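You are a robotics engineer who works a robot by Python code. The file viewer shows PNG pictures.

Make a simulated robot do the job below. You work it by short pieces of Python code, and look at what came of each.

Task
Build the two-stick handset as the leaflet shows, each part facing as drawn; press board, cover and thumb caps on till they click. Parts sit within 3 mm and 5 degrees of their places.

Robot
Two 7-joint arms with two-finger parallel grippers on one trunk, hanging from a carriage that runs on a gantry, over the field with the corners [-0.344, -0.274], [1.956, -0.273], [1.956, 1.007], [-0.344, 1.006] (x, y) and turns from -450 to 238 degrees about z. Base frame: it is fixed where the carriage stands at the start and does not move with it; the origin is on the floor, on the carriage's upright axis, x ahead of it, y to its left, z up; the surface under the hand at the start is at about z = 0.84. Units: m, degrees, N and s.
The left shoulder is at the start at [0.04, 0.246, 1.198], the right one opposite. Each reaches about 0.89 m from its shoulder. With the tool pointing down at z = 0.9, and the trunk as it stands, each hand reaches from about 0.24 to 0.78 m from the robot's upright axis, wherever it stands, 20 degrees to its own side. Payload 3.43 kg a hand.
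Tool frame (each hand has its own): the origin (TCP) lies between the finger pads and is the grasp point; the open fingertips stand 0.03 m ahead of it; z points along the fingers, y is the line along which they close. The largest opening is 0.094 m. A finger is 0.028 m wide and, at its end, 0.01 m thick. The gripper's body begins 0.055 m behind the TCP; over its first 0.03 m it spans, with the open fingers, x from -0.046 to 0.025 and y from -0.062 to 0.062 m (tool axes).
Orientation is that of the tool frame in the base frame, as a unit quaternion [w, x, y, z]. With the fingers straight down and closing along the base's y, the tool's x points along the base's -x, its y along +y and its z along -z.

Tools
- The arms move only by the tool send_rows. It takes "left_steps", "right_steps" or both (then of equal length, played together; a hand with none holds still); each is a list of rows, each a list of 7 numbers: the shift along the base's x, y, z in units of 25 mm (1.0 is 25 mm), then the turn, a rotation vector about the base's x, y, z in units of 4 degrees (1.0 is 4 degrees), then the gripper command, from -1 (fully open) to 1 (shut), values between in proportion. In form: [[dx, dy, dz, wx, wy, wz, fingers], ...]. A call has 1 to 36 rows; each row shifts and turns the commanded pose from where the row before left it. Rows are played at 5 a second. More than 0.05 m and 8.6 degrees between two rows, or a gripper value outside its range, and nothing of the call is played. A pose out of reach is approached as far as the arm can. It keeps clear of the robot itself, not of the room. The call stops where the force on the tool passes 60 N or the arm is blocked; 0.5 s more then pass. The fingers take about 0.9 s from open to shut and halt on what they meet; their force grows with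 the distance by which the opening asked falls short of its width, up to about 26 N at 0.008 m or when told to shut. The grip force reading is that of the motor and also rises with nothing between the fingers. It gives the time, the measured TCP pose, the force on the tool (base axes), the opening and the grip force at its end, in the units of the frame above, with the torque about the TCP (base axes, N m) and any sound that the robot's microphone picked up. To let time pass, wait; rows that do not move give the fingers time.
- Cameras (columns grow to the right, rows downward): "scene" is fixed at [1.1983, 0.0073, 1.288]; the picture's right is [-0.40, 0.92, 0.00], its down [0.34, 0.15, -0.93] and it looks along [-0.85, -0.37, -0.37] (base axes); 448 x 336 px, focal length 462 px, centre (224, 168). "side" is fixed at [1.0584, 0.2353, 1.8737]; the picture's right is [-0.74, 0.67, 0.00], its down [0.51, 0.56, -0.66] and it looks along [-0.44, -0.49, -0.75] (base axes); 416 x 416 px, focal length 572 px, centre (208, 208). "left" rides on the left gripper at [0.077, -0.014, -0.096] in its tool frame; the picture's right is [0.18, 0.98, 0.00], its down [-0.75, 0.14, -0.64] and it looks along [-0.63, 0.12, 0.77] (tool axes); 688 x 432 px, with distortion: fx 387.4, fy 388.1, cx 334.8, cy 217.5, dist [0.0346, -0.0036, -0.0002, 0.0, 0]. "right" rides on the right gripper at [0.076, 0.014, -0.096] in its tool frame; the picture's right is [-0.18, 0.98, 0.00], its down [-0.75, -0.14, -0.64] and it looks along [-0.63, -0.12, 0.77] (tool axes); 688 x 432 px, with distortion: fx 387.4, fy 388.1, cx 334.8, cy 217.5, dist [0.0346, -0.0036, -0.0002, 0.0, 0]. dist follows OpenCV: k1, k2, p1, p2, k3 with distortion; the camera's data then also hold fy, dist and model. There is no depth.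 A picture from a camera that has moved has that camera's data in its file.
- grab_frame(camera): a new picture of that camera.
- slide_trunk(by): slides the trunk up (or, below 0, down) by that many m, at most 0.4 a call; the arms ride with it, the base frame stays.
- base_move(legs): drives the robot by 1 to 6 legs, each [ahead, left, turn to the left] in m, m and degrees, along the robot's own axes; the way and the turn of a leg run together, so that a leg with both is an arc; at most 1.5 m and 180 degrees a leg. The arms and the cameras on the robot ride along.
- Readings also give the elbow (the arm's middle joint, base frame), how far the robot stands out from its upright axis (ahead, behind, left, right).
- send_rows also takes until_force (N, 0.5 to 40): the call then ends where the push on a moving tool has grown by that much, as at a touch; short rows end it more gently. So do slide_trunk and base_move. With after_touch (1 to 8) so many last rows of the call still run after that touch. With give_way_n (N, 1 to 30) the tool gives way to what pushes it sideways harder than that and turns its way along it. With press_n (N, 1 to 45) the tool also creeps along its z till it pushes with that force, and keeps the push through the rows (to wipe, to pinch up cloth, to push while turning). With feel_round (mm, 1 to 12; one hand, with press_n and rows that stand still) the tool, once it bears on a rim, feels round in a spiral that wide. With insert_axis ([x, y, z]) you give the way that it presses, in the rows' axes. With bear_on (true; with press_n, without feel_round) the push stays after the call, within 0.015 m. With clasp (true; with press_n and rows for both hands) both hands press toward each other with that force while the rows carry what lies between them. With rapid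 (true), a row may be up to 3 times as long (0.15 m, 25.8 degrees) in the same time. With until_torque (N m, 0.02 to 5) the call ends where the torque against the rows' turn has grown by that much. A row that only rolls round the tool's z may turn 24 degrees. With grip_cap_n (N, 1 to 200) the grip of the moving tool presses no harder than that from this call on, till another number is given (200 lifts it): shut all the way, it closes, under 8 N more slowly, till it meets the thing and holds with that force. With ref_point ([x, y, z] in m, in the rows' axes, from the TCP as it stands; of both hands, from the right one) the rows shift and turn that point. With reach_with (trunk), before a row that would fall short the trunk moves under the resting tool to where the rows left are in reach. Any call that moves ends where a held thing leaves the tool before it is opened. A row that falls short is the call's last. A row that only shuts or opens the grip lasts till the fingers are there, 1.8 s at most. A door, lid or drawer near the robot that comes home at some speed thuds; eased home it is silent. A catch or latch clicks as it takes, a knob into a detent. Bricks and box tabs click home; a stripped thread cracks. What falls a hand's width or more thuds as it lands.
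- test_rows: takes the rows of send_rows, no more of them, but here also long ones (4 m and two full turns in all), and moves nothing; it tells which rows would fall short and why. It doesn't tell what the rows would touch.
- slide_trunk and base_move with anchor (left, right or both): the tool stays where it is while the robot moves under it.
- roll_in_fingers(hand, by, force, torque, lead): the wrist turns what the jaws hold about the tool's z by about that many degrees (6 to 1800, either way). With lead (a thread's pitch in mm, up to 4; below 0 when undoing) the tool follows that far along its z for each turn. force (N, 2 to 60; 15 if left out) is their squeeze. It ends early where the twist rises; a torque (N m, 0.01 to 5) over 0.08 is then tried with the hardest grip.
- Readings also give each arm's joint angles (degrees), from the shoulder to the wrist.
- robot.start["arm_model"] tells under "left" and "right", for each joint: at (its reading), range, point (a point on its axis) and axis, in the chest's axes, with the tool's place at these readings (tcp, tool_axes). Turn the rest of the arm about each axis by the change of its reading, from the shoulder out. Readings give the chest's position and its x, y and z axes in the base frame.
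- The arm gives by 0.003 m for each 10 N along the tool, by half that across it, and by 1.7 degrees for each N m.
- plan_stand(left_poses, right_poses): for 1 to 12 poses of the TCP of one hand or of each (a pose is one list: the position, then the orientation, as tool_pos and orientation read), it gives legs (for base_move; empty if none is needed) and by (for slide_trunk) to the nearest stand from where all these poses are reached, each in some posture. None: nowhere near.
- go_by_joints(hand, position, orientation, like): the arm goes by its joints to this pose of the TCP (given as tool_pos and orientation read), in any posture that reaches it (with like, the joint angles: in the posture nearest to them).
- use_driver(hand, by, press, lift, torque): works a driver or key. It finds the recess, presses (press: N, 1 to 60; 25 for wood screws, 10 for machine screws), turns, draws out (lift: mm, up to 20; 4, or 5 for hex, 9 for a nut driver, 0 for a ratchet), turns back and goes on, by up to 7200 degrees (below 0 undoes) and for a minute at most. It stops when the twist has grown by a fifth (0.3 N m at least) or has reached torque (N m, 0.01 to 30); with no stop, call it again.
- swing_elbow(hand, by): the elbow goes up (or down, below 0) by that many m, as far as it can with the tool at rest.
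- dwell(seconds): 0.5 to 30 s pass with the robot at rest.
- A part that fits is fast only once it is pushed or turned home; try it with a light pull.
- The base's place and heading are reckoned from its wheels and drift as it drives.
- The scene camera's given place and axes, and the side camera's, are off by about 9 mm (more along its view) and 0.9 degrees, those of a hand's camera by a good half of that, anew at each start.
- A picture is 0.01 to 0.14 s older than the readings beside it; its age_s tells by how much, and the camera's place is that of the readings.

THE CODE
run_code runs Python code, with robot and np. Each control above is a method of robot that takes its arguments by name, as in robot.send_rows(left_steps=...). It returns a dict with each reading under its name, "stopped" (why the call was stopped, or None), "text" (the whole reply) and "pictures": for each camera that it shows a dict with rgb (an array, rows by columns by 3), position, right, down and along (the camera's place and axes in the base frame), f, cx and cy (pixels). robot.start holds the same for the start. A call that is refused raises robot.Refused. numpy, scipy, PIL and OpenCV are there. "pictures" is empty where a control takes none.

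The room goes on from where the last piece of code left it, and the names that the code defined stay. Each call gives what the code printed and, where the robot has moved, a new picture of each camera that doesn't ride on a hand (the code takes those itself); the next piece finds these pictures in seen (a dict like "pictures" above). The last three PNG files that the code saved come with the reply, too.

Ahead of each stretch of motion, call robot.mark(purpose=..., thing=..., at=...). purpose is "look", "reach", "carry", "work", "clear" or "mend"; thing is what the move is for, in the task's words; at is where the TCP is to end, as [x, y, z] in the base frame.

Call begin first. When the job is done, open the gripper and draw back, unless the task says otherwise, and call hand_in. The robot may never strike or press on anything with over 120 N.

Request:
begin()

```text
The code runs in /workdir/runs/start0.
t: 0.0
left_tool_pos: [0.5349, -0.0609, 1.177]
left_orientation: [-0.001, 0.0, 1.0, 0.001]
left_contact_force: [0.1, 0.1, 0.3]
left_moment: [0.0, -0.02, -0.01]
left_opening: 0.094
left_gripper_force: 0.0
left_joint angles: [131.5, -19.2, -127.9, 47.9, -83.7, 62.6, 146.4]
left_elbow: [0.2859, 0.1131, 1.3912]
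right_tool_pos: [0.3538, -0.3988, 1.0838]
right_orientation: [0.0, 0.0, 1.0, 0.0]
right_contact_force: [-0.9, -0.3, 0.2]
right_moment: [0.01, 0.03, 0.0]
right_opening: 0.0937
right_gripper_force: 0.0
right_joint angles: [-8.2, 120.1, 19.9, 125.5, -79.4, 29.6, 135.9]
right_elbow: [0.093, -0.5337, 1.3713]
trunk travel left (down, up): [-0.511, 0.27]
robot x, y, heading: [-0.0008, -0.0036, -0.1]
stands out: [0.589, 0.094, 0.319, 0.619]
chest position: [-0.0011, 0.0007, 1.1985]
chest axes: [[1.0, 0.0, 0.0], [0.0, 1.0, 0.0], [0.0, 0.0, 1.0]]
at 0 s; pictures: scene, side
```

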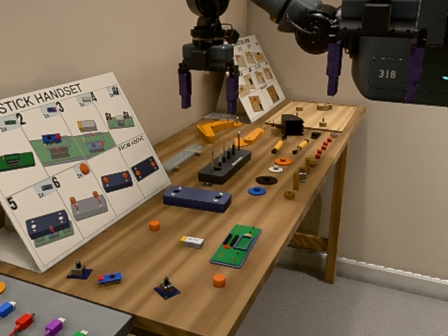

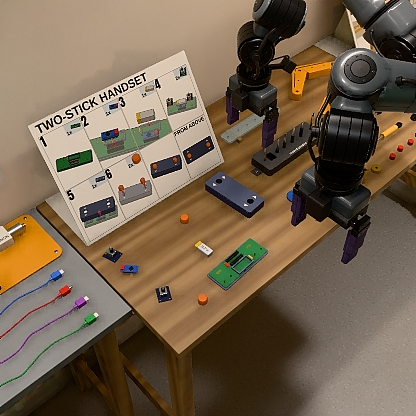

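```python
from PIL import Image
import cv2
print(robot.start.keys())
print(robot.start['arm_model'])
P={}
for c in ['scene','side','left','right']:
    r=robot.grab_frame(camera=c)
    P[c]=r['pictures'][c]
    print(c,{k:v for k,v in P[c].items() if k!='rgb'})
def sv(im,name,box=None,s=1):
    if isinstance(im,dict): im=im['rgb']
    I=Image.fromarray(im)
    if box: I=I.crop(box)
    I=I.resize((int(I.width*s),int(I.height*s)),Image.LANCZOS)
    I.save(name)
sv(P['side'],'a.png',(20,40,240,260),5)
sv(P['left'],'b.png',None,1.5)
sv(P['right'],'c.png',None,1.5)
```

```text
dict_keys(['stopped', 'text', 't', 'left_tool_pos', 'left_orientation', 'left_contact_force', 'left_moment', 'left_opening', 'left_gripper_force', 'left_joint angles', 'left_elbow', 'right_tool_pos', 'right_orientation', 'right_contact_force', 'right_moment', 'right_opening', 'right_gripper_force', 'right_joint angles', 'right_elbow', 'trunk travel left (down, up)', 'robot x, y, heading', 'stands out', 'chest position', 'chest axes', 'pictures', 'arm_model'])
{'left': {'at': [131.48, -19.17, -127.89, 47.93, -83.65, 62.57, 146.39], 'range': [[-66.0, 170.0], [-23.0, 147.0], [-147.0, 147.0], [2.0, 144.0], [-84.0, 84.0], [-115.0, 115.0], [-172.0, 172.0]], 'point': [[0.04, 0.1732, 0.0], [0.04, 0.2462, 0.0], [0.1119, 0.2128, 0.0636], [0.2864, 0.1116, 0.1922], [0.4772, -0.0993, 0.2059], [0.535, -0.061, 0.1699], [0.5351, -0.061, 0.1149]], 'axis': [[0.0, -1.0, 0.0], [-0.6624, 0.0, 0.7492], [-0.7076, 0.3284, -0.6256], [0.6739, 0.58, -0.4577], [-0.3829, -0.2556, -0.8877], [-0.5535, 0.8328, -0.0011], [-0.0009, 0.0007, 1.0]], 'slides': [False, False, False, False, False, False, False], 'tcp': [0.5352, -0.0611, -0.0201], 'tool_axes': [[-1.0, 0.0001, -0.0009], [0.0001, 1.0, -0.0007], [0.0009, -0.0007, -1.0]]}, 'right':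 {'at': [-8.25, 120.08, 19.88, 125.49, -79.36, 29.64, 135.86], 'range': [[-66.0, 170.0], [-23.0, 147.0], [-147.0, 147.0], [2.0, 144.0], [-84.0, 84.0], [-115.0, 115.0], [-172.0, 172.0]], 'point': [[0.04, -0.1732, 0.0], [0.04, -0.2462, 0.0], [0.0473, -0.3341, 0.0504], [0.0948, -0.534, 0.173], [0.3267, -0.3715, 0.1429], [0.3544, -0.3984, 0.075], [0.3544, -0.3984, 0.02]], 'axis': [[0.0, -1.0, 0.0], [-0.9897, 0.0, 0.1435], [0.0719, -0.8653, 0.496], [-0.2198, 0.4714, 0.8541], [0.6234, -0.6056, 0.4946], [0.6969, 0.7172, -0.0003], [-0.0001, -0.0003, -1.0]], 'slides': [False, False, False, False, False, False, False], 'tcp': [0.3543, -0.3985, -0.115], 'tool_axes': [[-1.0, 0.0006, 0.0001], [0.0006, 1.0, -0.0003], [-0.0001, -0.0003, -1.0]]}}
scene {'position': array([1.1983, 0.0073, 1.288 ]), 'right': array([-0.3961,  0.9182,  0.    ]), 'down': array([ 0.3375,  0.1456, -0.93  ]), 'along': array([-0.854 , -0.3683, -0.3675]), 'f': 461.6, 'cx': 224.0, 'cy': 168.0, 'age_s': 0.141}
side {'position': array([1.0584, 0.2353, 1.8737]), 'right': array([-0.739 ,  0.6737,  0.    ]), 'down': array([ 0.5059,  0.555 , -0.6604]), 'along': array([-0.4449, -0.4881, -0.7509]), 'f': 571.5, 'cx': 208.0, 'cy': 208.0, 'age_s': 0.123}
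left {'position': array([ 0.4588, -0.0768,  1.2733]), 'right': array([-0.1818,  0.9833, -0.0018]), 'down': array([0.754 , 0.1406, 0.6416]), 'along': array([ 0.6312,  0.1154, -0.7669]), 'f': 387.4, 'cx': 334.8, 'cy': 217.5, 'fy': 388.1, 'dist': array([ 0.0346, -0.0036, -0.0002,  0.    ,  0.    ]), 'model': 'radial', 'age_s': 0.134}
right {'position': array([ 0.2776, -0.3858,  1.1795]), 'right': array([ 1.862e-01,  9.825e-01, -3.000e-04]), 'down': array([ 0.7529, -0.1425,  0.6426]), 'along': array([ 0.6314, -0.1199, -0.7662]), 'f': 387.4, 'cx': 334.8, 'cy': 217.5, 'fy': 388.1, 'dist': array([ 0.0346, -0.0036, -0.0002,  0.    ,  0.    ]), 'model': 'radial', 'age_s': 0.127}
at 0 s; pictures: a.png, b.png, c.png
```

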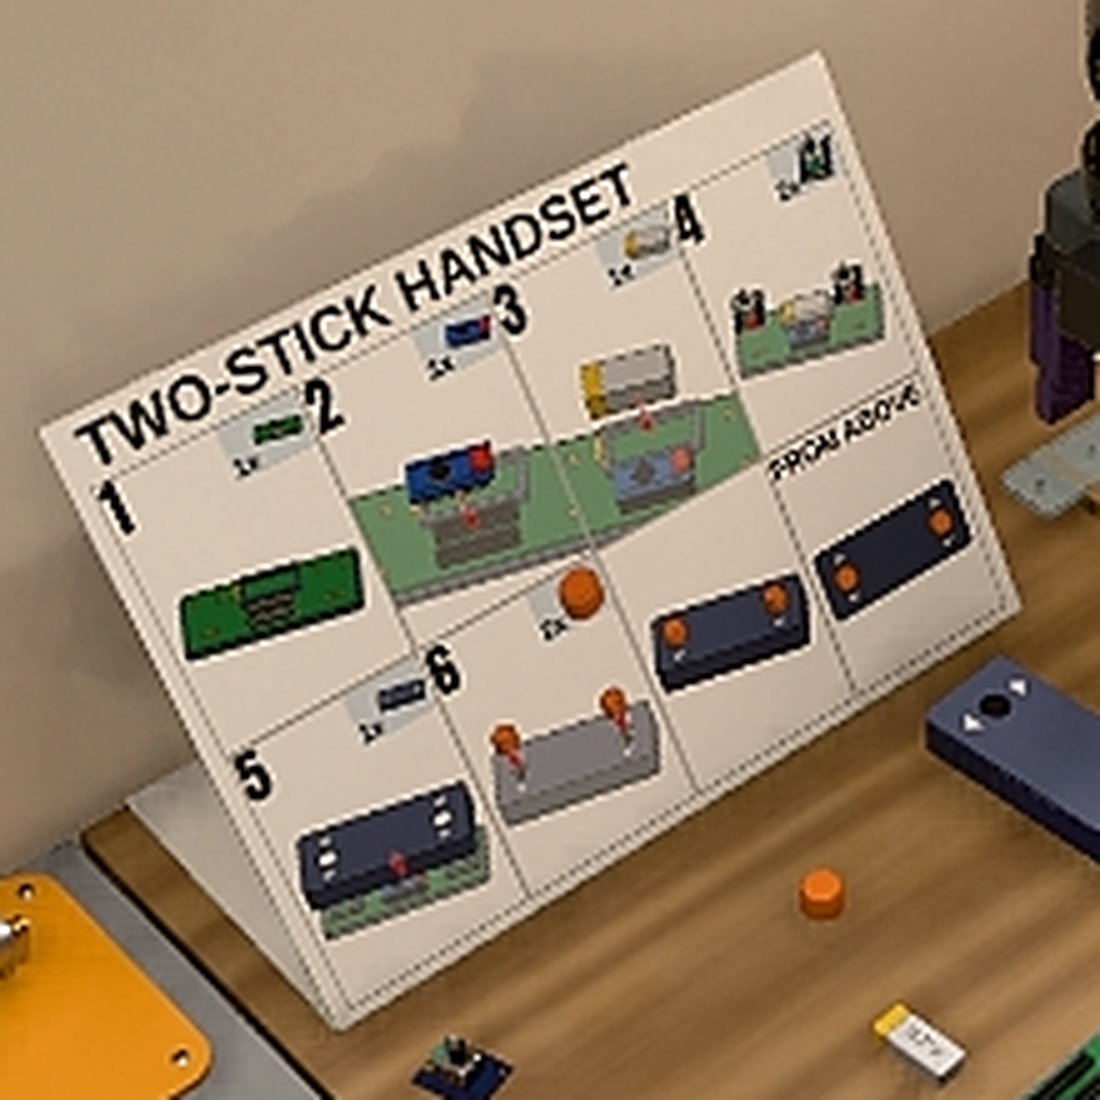

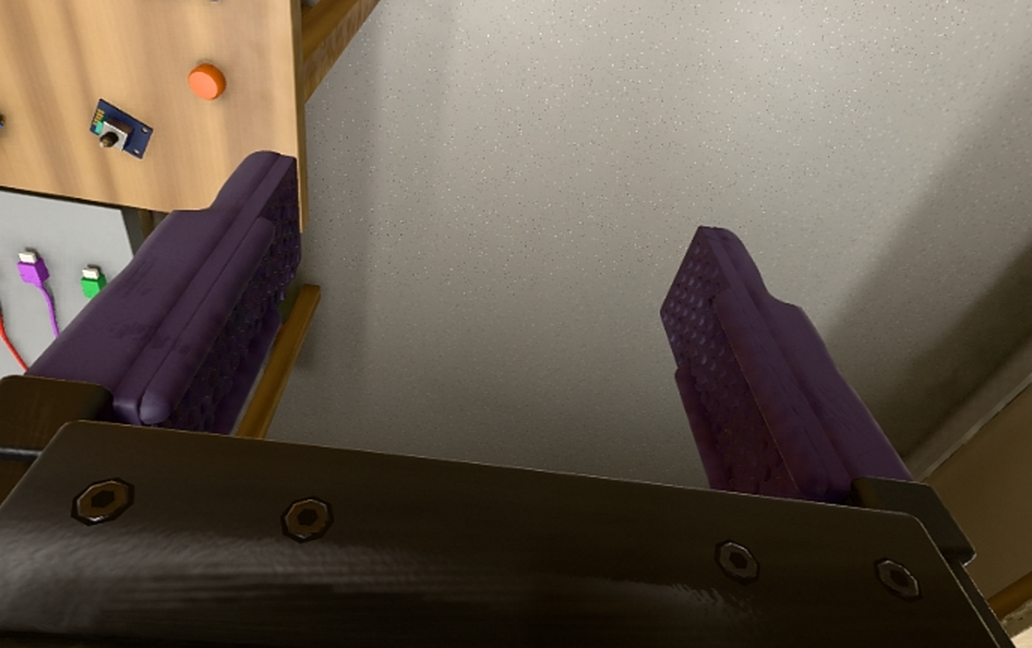

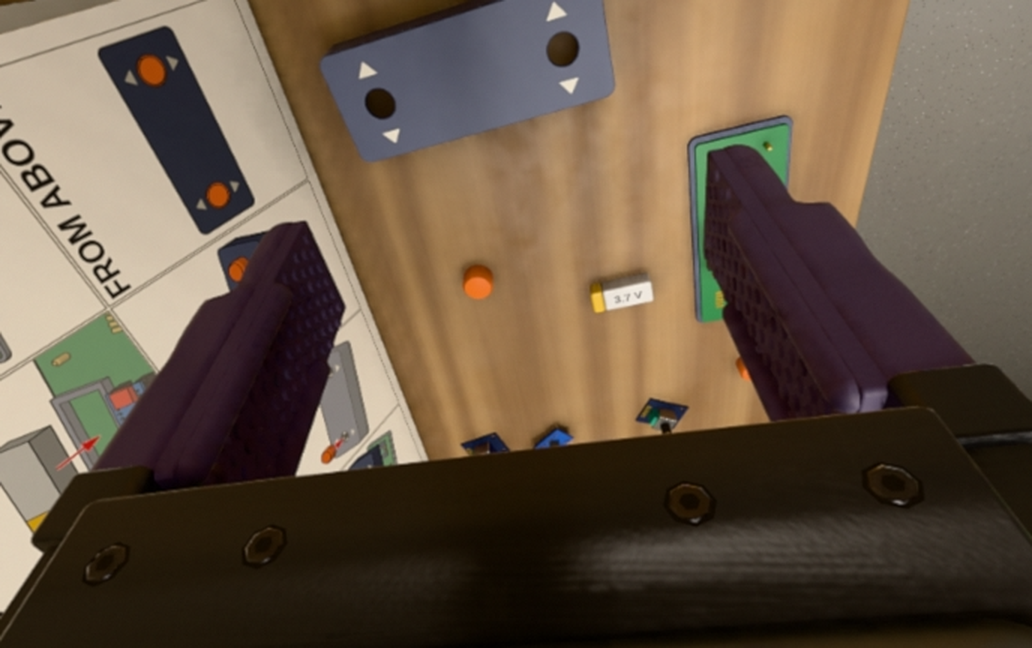

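```python
def avg(c,n=8):
    ims=[];
    for i in range(n):
        p=robot.grab_frame(camera=c)['pictures'][c]; ims.append(p['rgb'].astype(float))
    p=dict(p); p['rgb']=np.clip(np.mean(ims,0)+.5,0,255).astype(np.uint8); return p
for c in P: P[c]=avg(c)
P0=dict(P)
sv(P['scene'],'a.png',(0,60,180,280),5)
sv(P['scene'],'b.png',(50,170,290,320),5)
sv(P['side'],'c.png',(90,160,290,320),6)
print(robot.grab_frame(camera='side')['text'])
```

```text
taken
at 0 s; pictures: a.png, b.png, c.png
```

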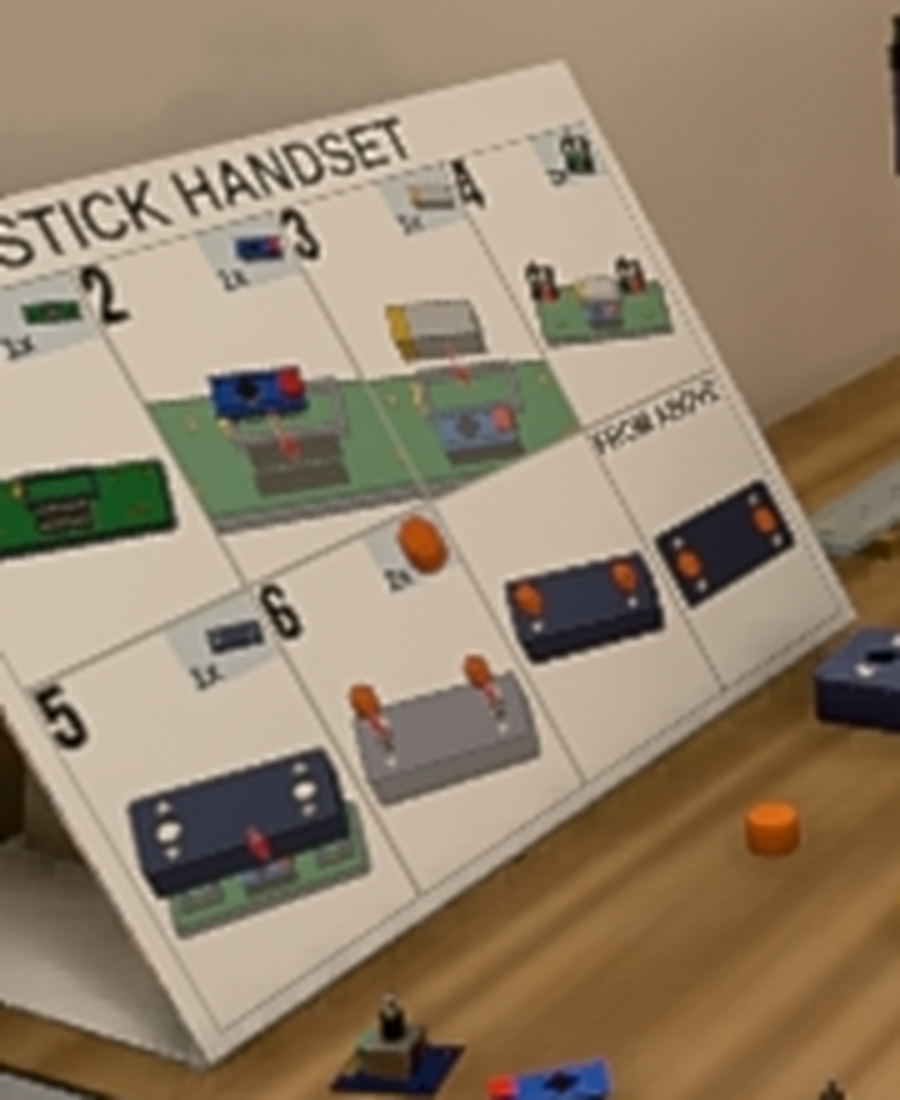

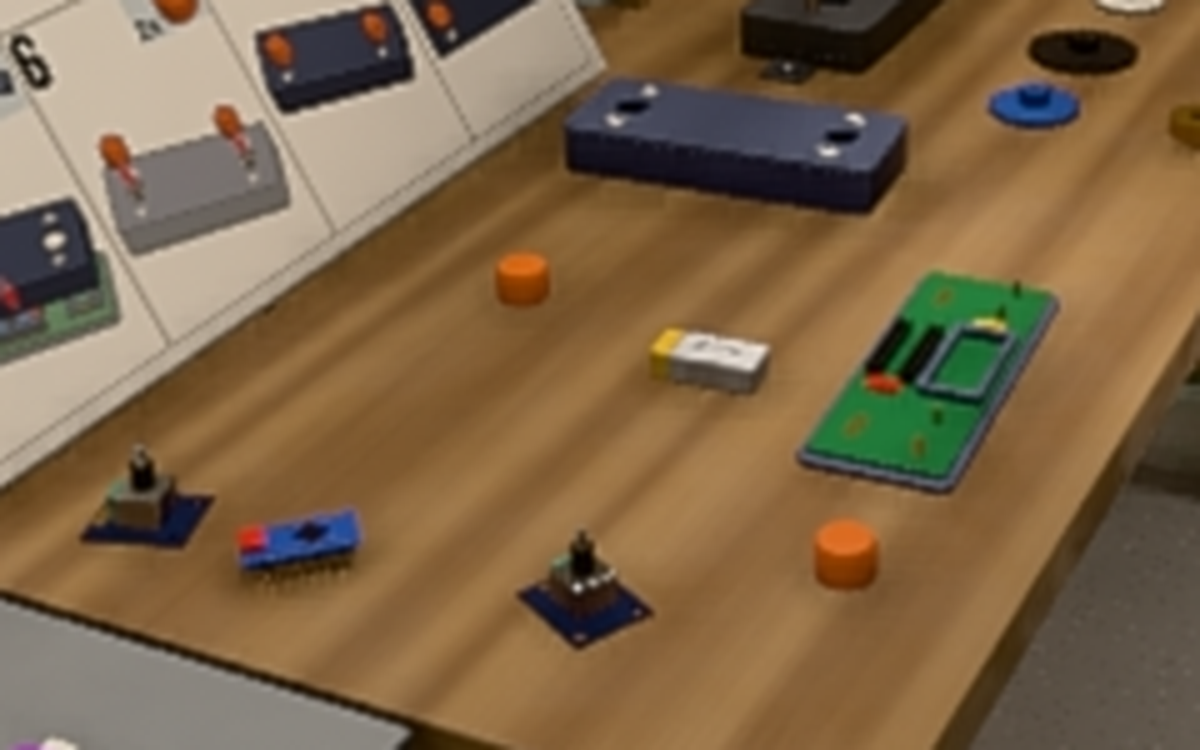

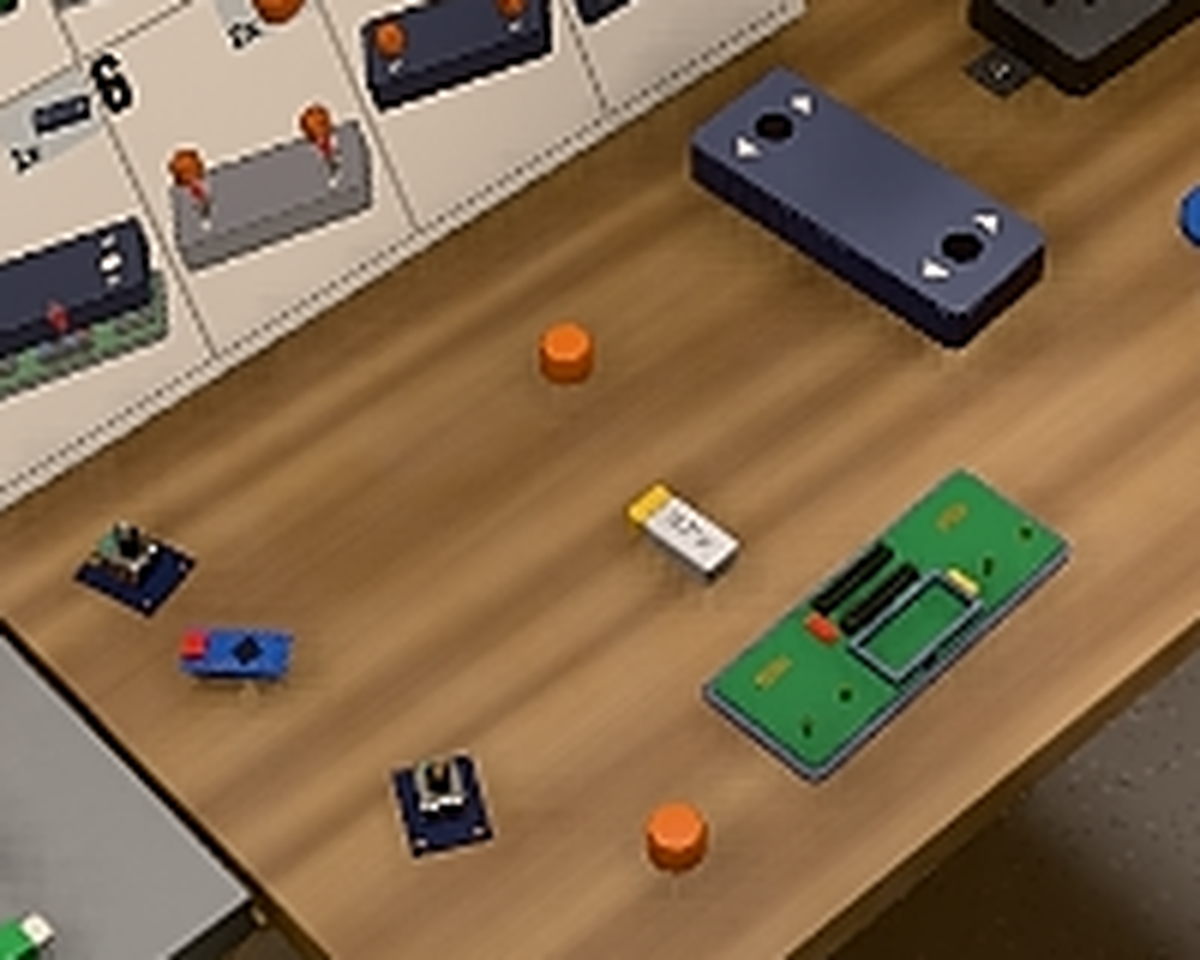

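```python
from scipy.spatial.transform import Rotation as Rot
def ray(p,u,v):
    f=p['f']; fy=p.get('fy',f)
    if 'dist' in p:
        K=np.array([[f,0,p['cx']],[0,fy,p['cy']],[0,0,1]])
        x,y=cv2.undistortPoints(np.array([[[u,v]]],float),K,np.array(p['dist'],float))[0,0]
    else: x=(u-p['cx'])/f; y=(v-p['cy'])/fy
    d=np.array(p['along'])+x*np.array(p['right'])+y*np.array(p['down'])
    return np.array(p['position'],float),d/np.linalg.norm(d)
def onz(p,u,v,z):
    o,d=ray(p,u,v); return o+d*(z-o[2])/d[2]
def proj(p,X):
    X=np.atleast_2d(X)-np.array(p['position'])
    c=np.stack([X@np.array(p['right']),X@np.array(p['down']),X@np.array(p['along'])],1)
    x=c[:,0]/c[:,2]; y=c[:,1]/c[:,2]
    if 'dist' in p:
        k1,k2,p1,p2,k3=p['dist']; r2=x*x+y*y; k=1+k1*r2+k2*r2*r2+k3*r2**3
        x,y=x*k+2*p1*x*y+p2*(r2+2*x*x), y*k+p1*(r2+2*y*y)+2*p2*x*y
    return np.stack([p['cx']+p['f']*x,p['cy']+p.get('fy',p['f'])*y],1)
def tri(obs):
    A=np.zeros((3,3));b=np.zeros(3);R=[]
    for p,u,v in obs:
        o,d=ray(p,u,v); M=np.eye(3)-np.outer(d,d); A+=M;b+=M@o;R.append((o,M))
    X=np.linalg.solve(A,b); return X,[float(np.round(np.linalg.norm(M@(X-o)),4)) for o,M in R]
np.set_printoptions(precision=4,suppress=True,linewidth=150)
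sc=lambda x,y:(P0['scene'],50+x/5,170+y/5)
sd=lambda x,y:(P0['side'],90+x/6,160+y/6)
rt=lambda x,y:(P0['right'],x/1.5,y/1.5)
lf=lambda x,y:(P0['left'],x/1.5,y/1.5)
O={'capA':[sc(523,265),sd(567,342),rt(478,280)],
'capB':[sc(847,537),sd(677,825),lf(206,82)],
'bat':[sc(712,349),sd(684,526),rt(622,297)],
'stickA':[sc(140,450),sd(126,528)],
'stickB':[sc(582,535),sd(437,765),lf(104,141)],
'blue':[sc(312,531),sd(248,651)],
'holeL':[sc(632,106),sd(774,126),rt(380,103)],
'holeR':[sc(842,136),sd(960,246),rt(563,48)],
'b1':[sc(932,272),sd(961,470),rt(689,138)],
'b2':[sc(1060,297),sd(1070,547),rt(792,115)],
'b3':[sc(950,487),sd(815,778)],
'b4':[sc(798,457),sd(704,690),rt(697,323)],
'lf_br':[sc(606,68),sd(805,10)],
}
for k,o in O.items():
    print(k,*tri(o),'|',[onz(*a,0.85)[:2] for a in o])
```

```text
capA [ 0.5074 -0.4456  0.8479] [0.0042, 0.004, 0.0012] | [array([ 0.5076, -0.4405]), array([ 0.5117, -0.4465]), array([ 0.5049, -0.4461])]
capB [ 0.6269 -0.2516  0.8515] [0.0042, 0.0019, 0.0036] | [array([ 0.6246, -0.2482]), array([ 0.6282, -0.2527]), array([ 0.6274, -0.2561])]
bat [ 0.5375 -0.3464  0.8502] [0.0046, 0.0021, 0.0026] | [array([ 0.536 , -0.3421]), array([ 0.5385, -0.3484]), array([ 0.5384, -0.3489])]
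stickA [ 0.7009 -0.4696  0.8724] [0.0028, 0.0028] | [array([ 0.6743, -0.4916]), array([ 0.6936, -0.4885])]
stickB [ 0.6772 -0.3204  0.8656] [0.0047, 0.0029, 0.0048] | [array([ 0.6575, -0.3273]), array([ 0.6744, -0.3285]), array([ 0.6857, -0.3355])]
blue [ 0.6951 -0.4074  0.8545] [0.0024, 0.0024] | [array([ 0.6903, -0.4088]), array([ 0.694 , -0.4129])]
holeL [ 0.3747 -0.4696  0.8587] [0.0048, 0.0033, 0.0021] | [array([ 0.3564, -0.4745]), array([ 0.3713, -0.4778]), array([ 0.3772, -0.4741])]
holeR [ 0.366  -0.3699  0.8588] [0.0045, 0.0038, 0.0011] | [array([ 0.3478, -0.3731]), array([ 0.3619, -0.3785]), array([ 0.368 , -0.3705])]
b1 [ 0.4347 -0.3001  0.84  ] [0.0049, 0.0033, 0.002] | [array([ 0.4487, -0.2893]), array([ 0.4429, -0.2973]), array([ 0.4297, -0.3047])]
b2 [ 0.4323 -0.2448  0.841 ] [0.0032, 0.0036, 0.0007] | [array([ 0.4478, -0.2364]), array([ 0.4388, -0.2442]), array([ 0.4275, -0.2486])]
b3 [ 0.5773 -0.2335  0.8454] [0.0026, 0.0026] | [array([ 0.585 , -0.2281]), array([ 0.5792, -0.2343])]
b4 [ 0.5788 -0.2915  0.8421] [0.004, 0.0011, 0.0029] | [array([ 0.5887, -0.2824]), array([ 0.5829, -0.2885]), array([ 0.5727, -0.2963])]
lf_br [ 0.3108 -0.5182  0.845 ] [0.004, 0.004] | [array([ 0.3229, -0.507 ]), array([ 0.3144, -0.5193])]
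at 0 s; pictures: none, as the robot has not moved
```

```python
sv(P0['left'],'a.png',(40,30,170,120),9)
sv(P0['scene'],'b.png',(165,20,448,125),4.5)
sv(P0['right'],'c.png',(200,0,560,310),3.5)
```

```text
at 0 s; pictures: a.png, b.png, c.png
```

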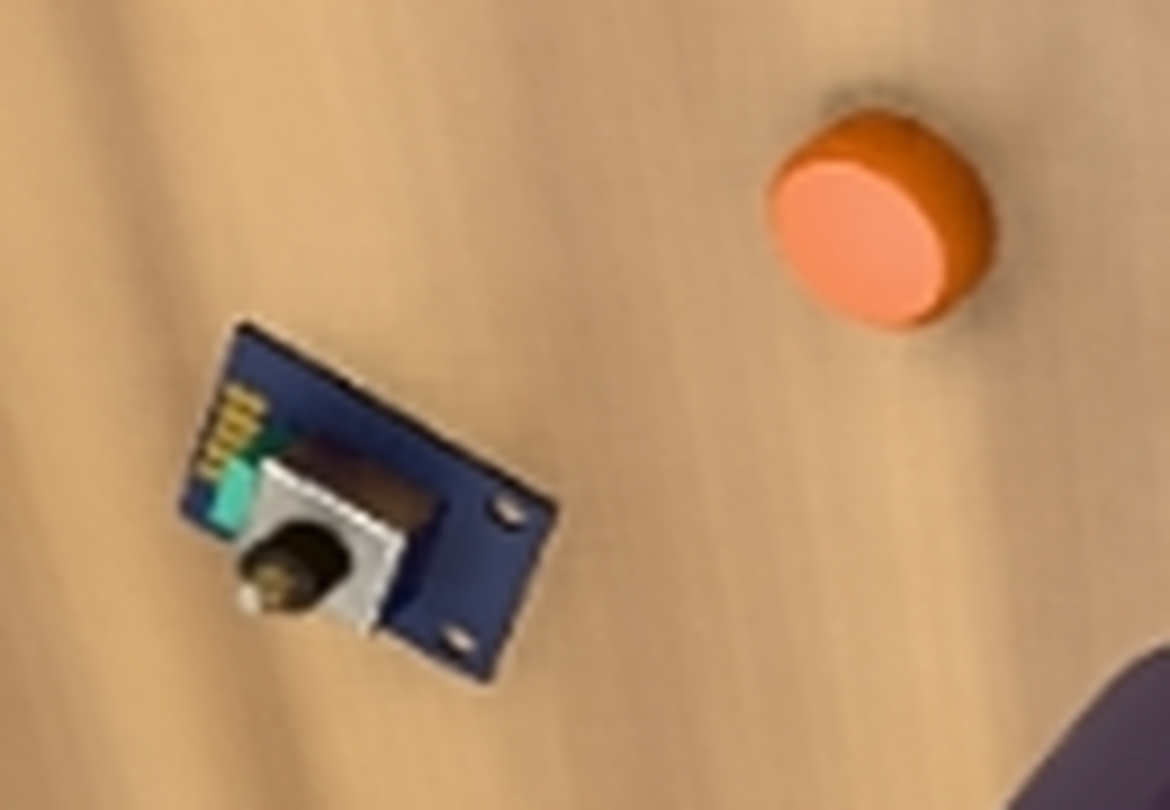

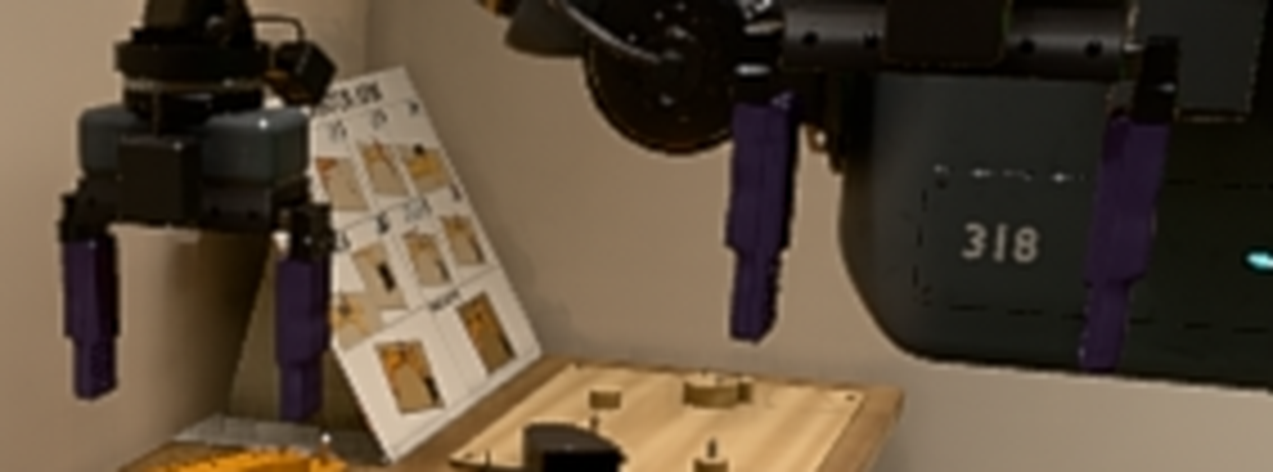

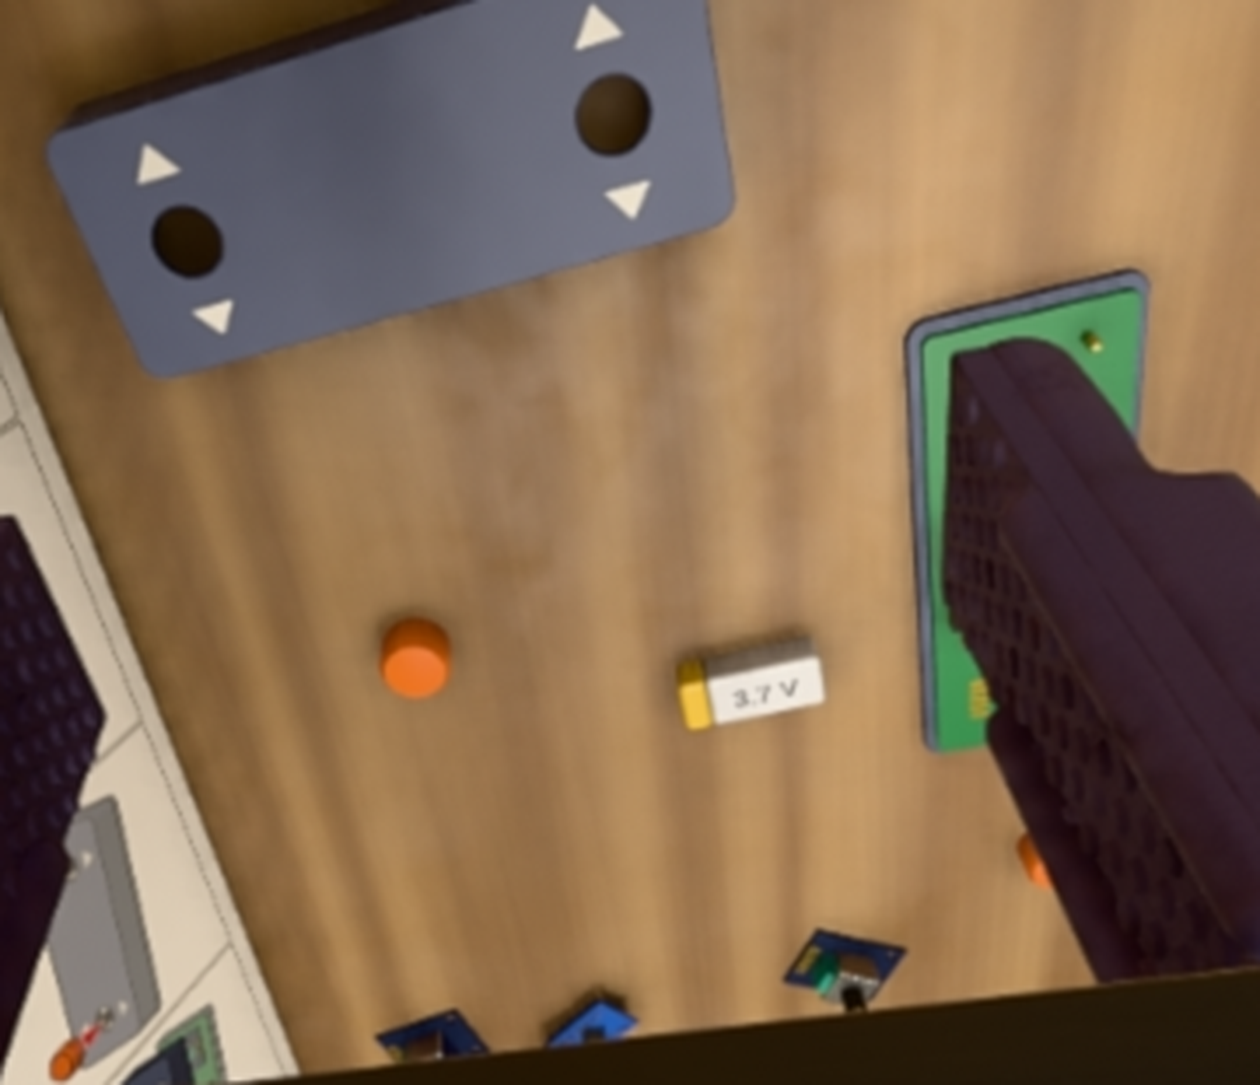

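```python
def Rz(d): return Rot.from_euler('z',d,degrees=True)
RD=Rot.from_quat([0,1,0,0])
def Rpsi(psi): return Rz(psi)*RD
def q2R(q): return Rot.from_quat([q[1],q[2],q[3],q[0]])
def R2q(R): x,y,z,w=R.as_quat(); return [w,x,y,z]
seq=[((0.695,-0.408,0.93),135),((0.695,-0.408,0.872),135),((0.505,-0.28,0.93),183.5),((0.505,-0.28,0.88),183.5),
((0.5375,-0.347,0.872),177),((0.505,-0.255,0.88),93.5),((0.677,-0.32,0.93),235),((0.677,-0.32,0.872),235),((0.455,-0.27,0.88),273.5),
((0.70,-0.47,0.872),280),((0.555,-0.265,0.88),273.5),((0.37,-0.42,0.875),275),((0.505,-0.268,0.93),183.5),((0.507,-0.446,0.872),183.5),((0.627,-0.252,0.872),183.5)]
def teststand(x,y,h):
    p=np.array(robot.start['right_tool_pos']); ps=0; rows=[]
    for X,psi in seq:
        Xl=Rz(-h).apply(np.array(X)-[x,y,0]); pl=psi-h
        rows.append([*((Xl-p)/0.025),0,0,(pl-ps)/4,-1]); p=Xl; ps=pl
    r=robot.test_rows(right_steps=[list(map(float,a)) for a in rows]); print((x,y,h),r['text'])
teststand(0.06,-0.02,15); teststand(0.1,0,0); teststand(0,0,0)
z=0.859
cv=lambda x,y:onz(P0['right'],200+x/3.5-.5,y/3.5-.5,z)
h1,h2=cv(187,241),cv(613,114); e=(h2-h1)/np.linalg.norm(h2-h1); n=np.cross([0,0,1],e); m=(h1+h2)/2
print(h1,h2,np.linalg.norm(h2-h1))
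for a in [(200,88),(400,25),(300,345),(600,262),(95,260),(720,100)]:
    X=cv(*a)-m; print(a,X@e,X@n)
```

```text
(0.06, -0.02, 15) every row is in reach
(0.1, 0, 0) right hand would fall short: row 2, 8, 10, 15 (row 2: joint 1, 2 at its end (1 is at the shoulder); short by 0.03 m and 0.0 degrees; another posture of the arm reaches the last pose; with reach_with the robot looks for a place from which the rows are in reach)
(0, 0, 0) right hand would fall short: row 1, 2, 3, 7, 8, 9, 10, 11, 15 (row 1: joint 1, 2 at its end (1 is at the shoulder); short by 0.092 m and 32.0 degrees; another posture of the arm reaches the last pose; with reach_with the robot looks for a place from which the rows are in reach)
[ 0.3742 -0.4719  0.859 ] [ 0.3655 -0.3715  0.859 ] 0.10082547877672941
(200, 88) -0.034581492838925865 0.029117770029171475
(400, 25) 0.01077183180747584 0.029030280648728507
(300, 345) -0.03390876014312273 -0.03034593304456529
(600, 262) 0.04094288524973794 -0.03052343096346064
(95, 260) -0.07289635569677108 0.0016650919367801015
(720, 100) 0.07334536328201562 -0.003636961946298649
at 0 s; pictures: scene, side
```

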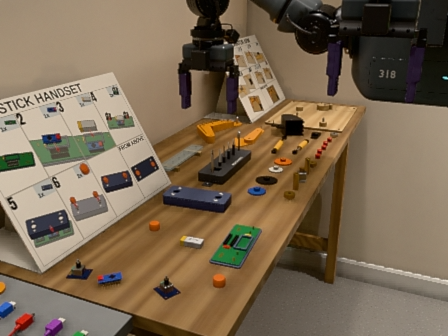

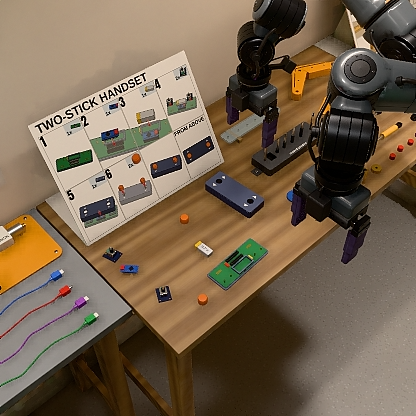

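```python
for s in [(0.03,-0.02,15),(0.09,-0.02,15),(0.12,-0.02,15),(0.15,-0.02,15),(0.18,-0.02,15),(0.21,-0.02,15),(0.12,-0.05,15),(0.12,0.02,15),(0.15,0.02,10),(0.15,0,0),(0.2,0,0)]: teststand(*s)
```

```text
(0.03, -0.02, 15) every row is in reach
(0.09, -0.02, 15) every row is in reach
(0.12, -0.02, 15) right hand would fall short: row 9, 12, 13 (row 9: joint 4 at its end (1 is at the shoulder); short by 0.007 m and 1.0 degrees; another posture of the arm reaches the last pose; with reach_with the robot looks for a place from which the rows are in reach)
(0.15, -0.02, 15) right hand would fall short: row 3, 9, 12, 13 (row 3: joint 4 at its end (1 is at the shoulder); short by 0.009 m and 2.0 degrees; another posture of the arm reaches the last pose; with reach_with the robot looks for a place from which the rows are in reach)
(0.18, -0.02, 15) right hand would fall short: row 3, 4, 6, 7, 9, 10, 12, 13, 14 (row 3: joint 4 at its end (1 is at the shoulder); short by 0.039 m and 8.0 degrees; another posture of the arm reaches the last pose; with reach_with the robot looks for a place from which the rows are in reach)
(0.21, -0.02, 15) right hand would fall short: row 3, 4, 5, 6, 7, 9, 10, 12, 13, 14 (row 3: joint 4 at its end (1 is at the shoulder); short by 0.068 m and 14.0 degrees; another posture of the arm reaches the last pose; with reach_with the robot looks for a place from which the rows are in reach)
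(0.12, -0.05, 15) right hand would fall short: row 9, 12, 13 (row 9: joint 4 at its end (1 is at the shoulder); short by 0.007 m and 1.0 degrees; another posture of the arm reaches the last pose; with reach_with the robot looks for a place from which the rows are in reach)
(0.12, 0.02, 15) every row is in reach
(0.15, 0.02, 10) right hand would fall short: row 9, 13 (row 9: joint 4 at its end (1 is at the shoulder); short by 0.01 m and 2.0 degrees; another posture of the arm reaches the last pose; with reach_with the robot looks for a place from which the rows are in reach)
(0.15, 0, 0) every row is in reach
(0.2, 0, 0) right hand would fall short: row 9, 12, 13 (row 9: joint 1, 4 at its end (1 is at the shoulder); short by 0.022 m and 4.0 degrees; another posture of the arm reaches the last pose; with reach_with the robot looks for a place from which the rows are in reach)
at 0 s; pictures: scene, side
```

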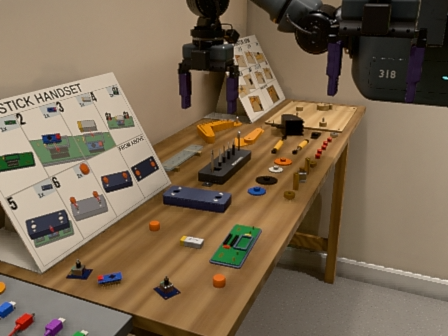

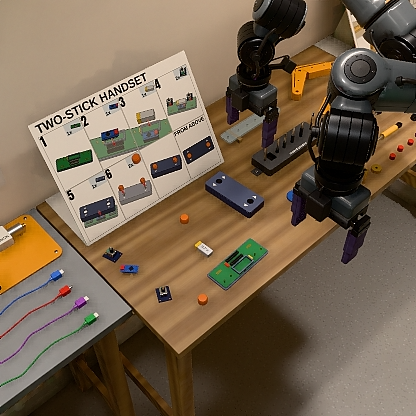

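```python
robot.mark(purpose='reach',thing='board',at=[0.695,-0.408,0.875])
S=robot.base_move(legs=[[0.059,-0.015,15]])
print(S['text'])
V={}
def state(r): return np.array(r['right_tool_pos'],float), q2R(r['right_orientation'])
V['start']=dict(P0['right'],tp=state(robot.start)[0],tR=state(robot.start)[1],op=robot.start['right_opening'])
def snap(name,n=8):
    p=avg('right',n); p['tp'],p['tR']=state(S); p['op']=S['right_opening']; V[name]=p; return p
p=snap('v1'); sv(p,'a.png',None,2)
for k in V:
    q=V[k]; print(q['tR'].inv().apply(q['position']-q['tp']), q['tR'].inv().apply(np.array([q['right'],q['down'],q['along']])))
print(robot.grab_frame(camera='right').keys())
```

```text
t: 1.5
left_tool_pos: [0.5912, 0.0719, 1.1785]
left_orientation: [0.001, -0.131, 0.991, 0.0]
left_contact_force: [-0.5, -0.3, 0.6]
left_moment: [0.01, -0.02, 0.0]
left_opening: 0.094
left_gripper_force: 0.0
left_joint angles: [131.5, -19.2, -127.9, 47.9, -83.7, 62.6, 146.4]
left_elbow: [0.3053, 0.1743, 1.3921]
right_tool_pos: [0.5031, -0.3006, 1.0832]
right_orientation: [0.0, -0.131, 0.991, 0.0]
right_contact_force: [-0.5, -0.1, 0.8]
right_moment: [0.0, -0.01, 0.0]
right_opening: 0.0937
right_gripper_force: 0.0
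right_joint angles: [-8.3, 120.1, 19.9, 125.5, -79.4, 29.6, 135.9]
right_elbow: [0.2874, -0.5006, 1.374]
trunk travel left (down, up): [-0.511, 0.27]
robot x, y, heading: [0.0604, -0.0067, 14.9]
stands out: [0.589, 0.094, 0.319, 0.618]
chest position: [0.0583, -0.0074, 1.1985]
chest axes: [[0.966, 0.2587, 0.0002], [-0.2587, 0.966, 0.0], [-0.0002, 0.0, 1.0]]
[ 0.0762  0.013  -0.0957] [[-0.1862  0.9825  0.0003]
 [-0.7529 -0.1425 -0.6426]
 [-0.6314 -0.1199  0.7662]]
[ 0.0758  0.0148 -0.0959] [[-0.1866  0.9825  0.002 ]
 [-0.7534 -0.1418 -0.6421]
 [-0.6305 -0.1213  0.7666]]
dict_keys(['stopped', 'text', 'taken', 'pictures'])
at 2 s; pictures: scene, side, a.png
```

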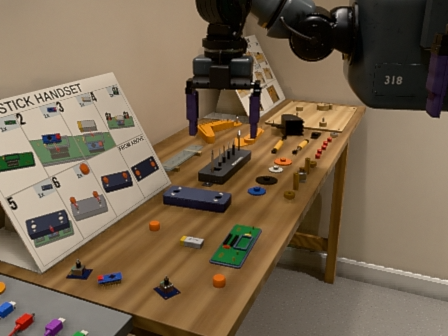

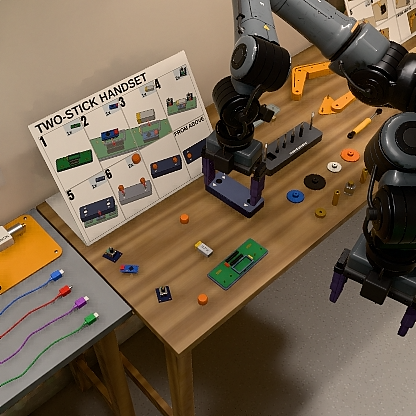

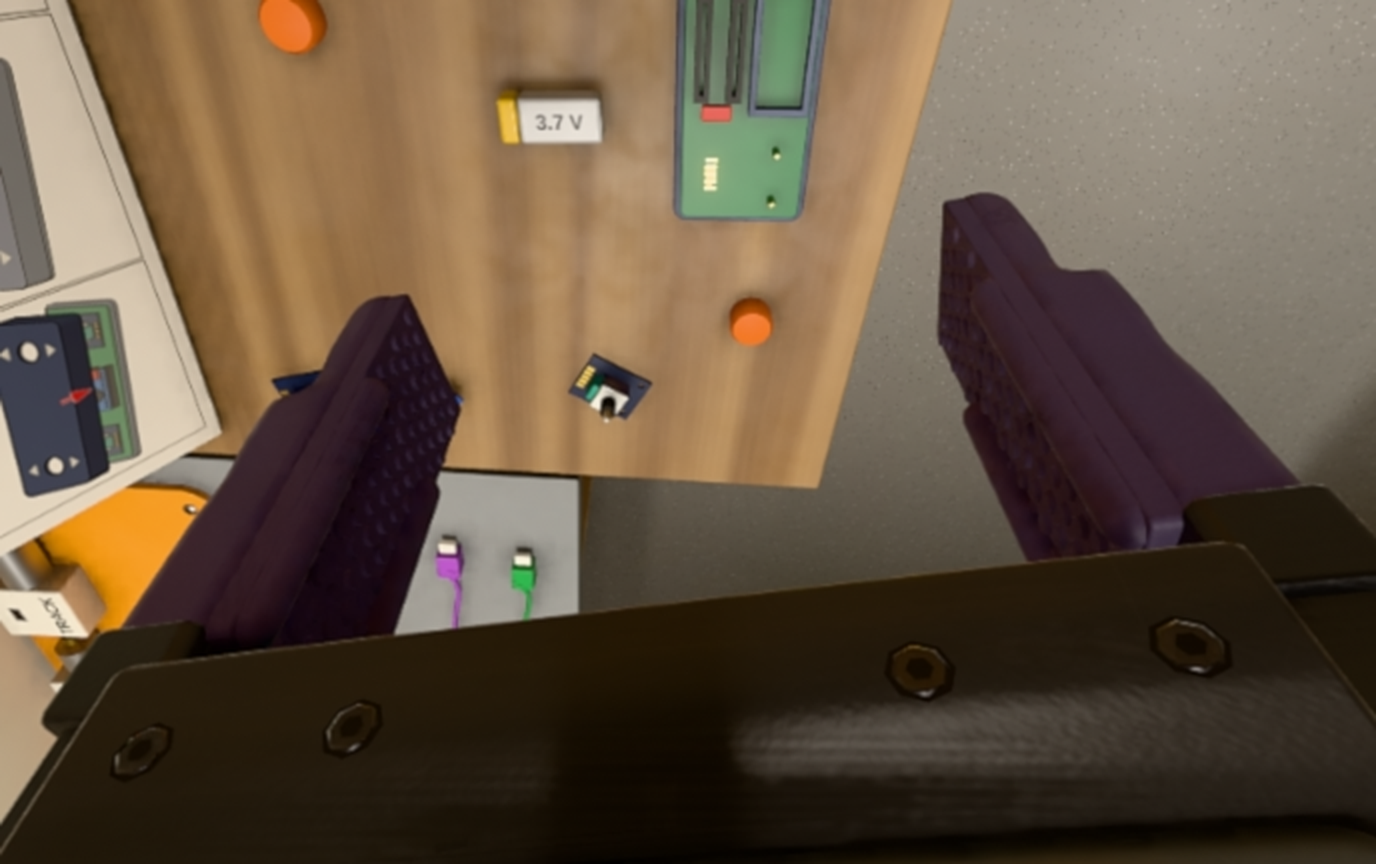

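```python
TC0=np.array([0.076,0.014,-0.096])
RC0=Rot.from_matrix(np.array([[-0.1864,0.9825,0.0011],[-0.7531,-0.1422,-0.6424],[-0.631,-0.1206,0.7664]]).T)
CMD=dict(p=np.array([0.5035,-0.3005,1.0835]),psi=15.0,g=-1.0)
LOG=[]
def gof(w): return float(np.clip(1-2*w/0.094,-1,1))
def psiof(R): x=R.apply([-1,0,0]); return np.degrees(np.arctan2(x[1],x[0]))
def brief(r):
    p,R=state(r)
    print('t',r['t'],'pos',p,'cmd',CMD['p'],'psi %.2f/%.2f'%(psiof(R)%360,CMD['psi']),'zax',R.apply([0,0,1])[:2],'F',r['right_contact_force'],'M',r['right_moment'],'op',r['right_opening'],'gf',r['right_gripper_force'],'stop',r['stopped'])
    std=('t:','left_','right_','trunk','robot x','stands','chest')
    ex=[l for l in r['text'].split('\n') if not l.startswith(std) or 'mean' in l]
    if ex: print('   ',ex)
def send(rows,**kw):
    global S
    rows=[list(map(float,a)) for a in rows]
    S=robot.send_rows(right_steps=rows,**kw)
    a=np.array(rows); CMD['p']=CMD['p']+a[:,:3].sum(0)*0.025; CMD['psi']+=a[:,5].sum()*4; CMD['g']=a[-1,6]
    LOG.append((dict(CMD),{k:v for k,v in S.items() if k!='pictures'})); brief(S); return S
def mkrows(pts,psis,gs):
    p=CMD['p'];ps=CMD['psi'];rows=[]
    for q,a,g in zip(pts,psis,gs):
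        rows.append([*((np.array(q)-p)/0.025),0,0,(a-ps)/4,g]); p=np.array(q); ps=a
    return rows
def line(p,psi=None,g=None,v=0.03,w=8.0,n=None,ease=True):
    p=np.array(p,float); psi=CMD['psi'] if psi is None else psi; g=CMD['g'] if g is None else g
    L=max(np.linalg.norm(p-CMD['p'])/v,abs(psi-CMD['psi'])/w)
    if n is None: n=max(1,int(np.ceil(L+(1.0 if ease and L>1 else 0))))
    wts=np.ones(n)
    if ease and n>2: wts[0]=wts[-1]=.5
    s=np.cumsum(wts)/wts.sum()
    return mkrows([CMD['p']+(p-CMD['p'])*t for t in s],[CMD['psi']+(psi-CMD['psi'])*t for t in s],[g]*n)
def snap(name,n=8):
    p=avg('right',n); p['tp'],p['tR']=state(S); p['op']=S['right_opening']; p['cmd']=dict(CMD); V[name]=p; return p
A=CMD['p'].copy(); B=np.array([0.695,-0.408,0.94])
send(line([0.575,-0.34,1.05],58,ease=False)); sv(snap('v2'),'a.png',None,2)
print(S['pictures'].keys())
send(line([0.645,-0.38,1.0],100,ease=False)); sv(snap('v3'),'b.png',None,2)
print(S['text'])
```

```text
t 3.1 pos [ 0.5753 -0.34    1.0495] cmd [ 0.575 -0.34   1.05 ] psi 58.15/58.00 zax [-0.0043 -0.0047] F [1.0, -0.7, -0.9] M [0.01, 0.03, 0.0] op 0.0937 gf 0.1 stop None
    ["right joints allow a turn about the tool's z of: [90.0, -260.0]"]
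dict_keys([])
t 4.9 pos [ 0.647  -0.3804  0.9984] cmd [ 0.645 -0.38   1.   ] psi 100.14/100.00 zax [0.001  0.0044] F [0.2, 0.0, -0.6] M [0.04, 0.01, 0.0] op 0.0937 gf 0.2 stop None
    ["right joints allow a turn about the tool's z of: [150.0, -220.0]"]
t: 4.9
left_tool_pos: [0.5913, 0.072, 1.1783]
left_orientation: [0.001, -0.131, 0.991, 0.0]
left_contact_force: [-0.3, -0.1, 0.0]
left_moment: [0.0, 0.01, -0.01]
left_opening: 0.094
left_gripper_force: 0.1
left_joint angles: [131.6, -19.3, -128.1, 47.8, -83.6, 62.8, 146.3]
left_elbow: [0.3084, 0.174, 1.3888]
right_tool_pos: [0.647, -0.3804, 0.9984]
right_orientation: [-0.002, 0.767, -0.642, -0.001]
right_contact_force: [0.2, 0.0, -0.6]
right_moment: [0.04, 0.01, 0.0]
right_opening: 0.0937
right_gripper_force: 0.2
right_joint angles: [-32.4, 134.7, 5.0, 93.9, -50.9, 34.1, 36.7]
right_elbow: [0.3723, -0.4259, 1.3836]
right joints allow a turn about the tool's z of: [150.0, -220.0]
trunk travel left (down, up): [-0.511, 0.27]
robot x, y, heading: [0.0607, -0.0067, 14.9]
stands out: [0.589, 0.094, 0.319, 0.616]
chest position: [0.0595, -0.0066, 1.1981]
chest axes: [[0.9659, 0.2591, 0.0], [-0.2591, 0.9659, 0.0], [0.0, 0.0, 1.0]]
at 5 s; pictures: scene, side, a.png, b.png
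```

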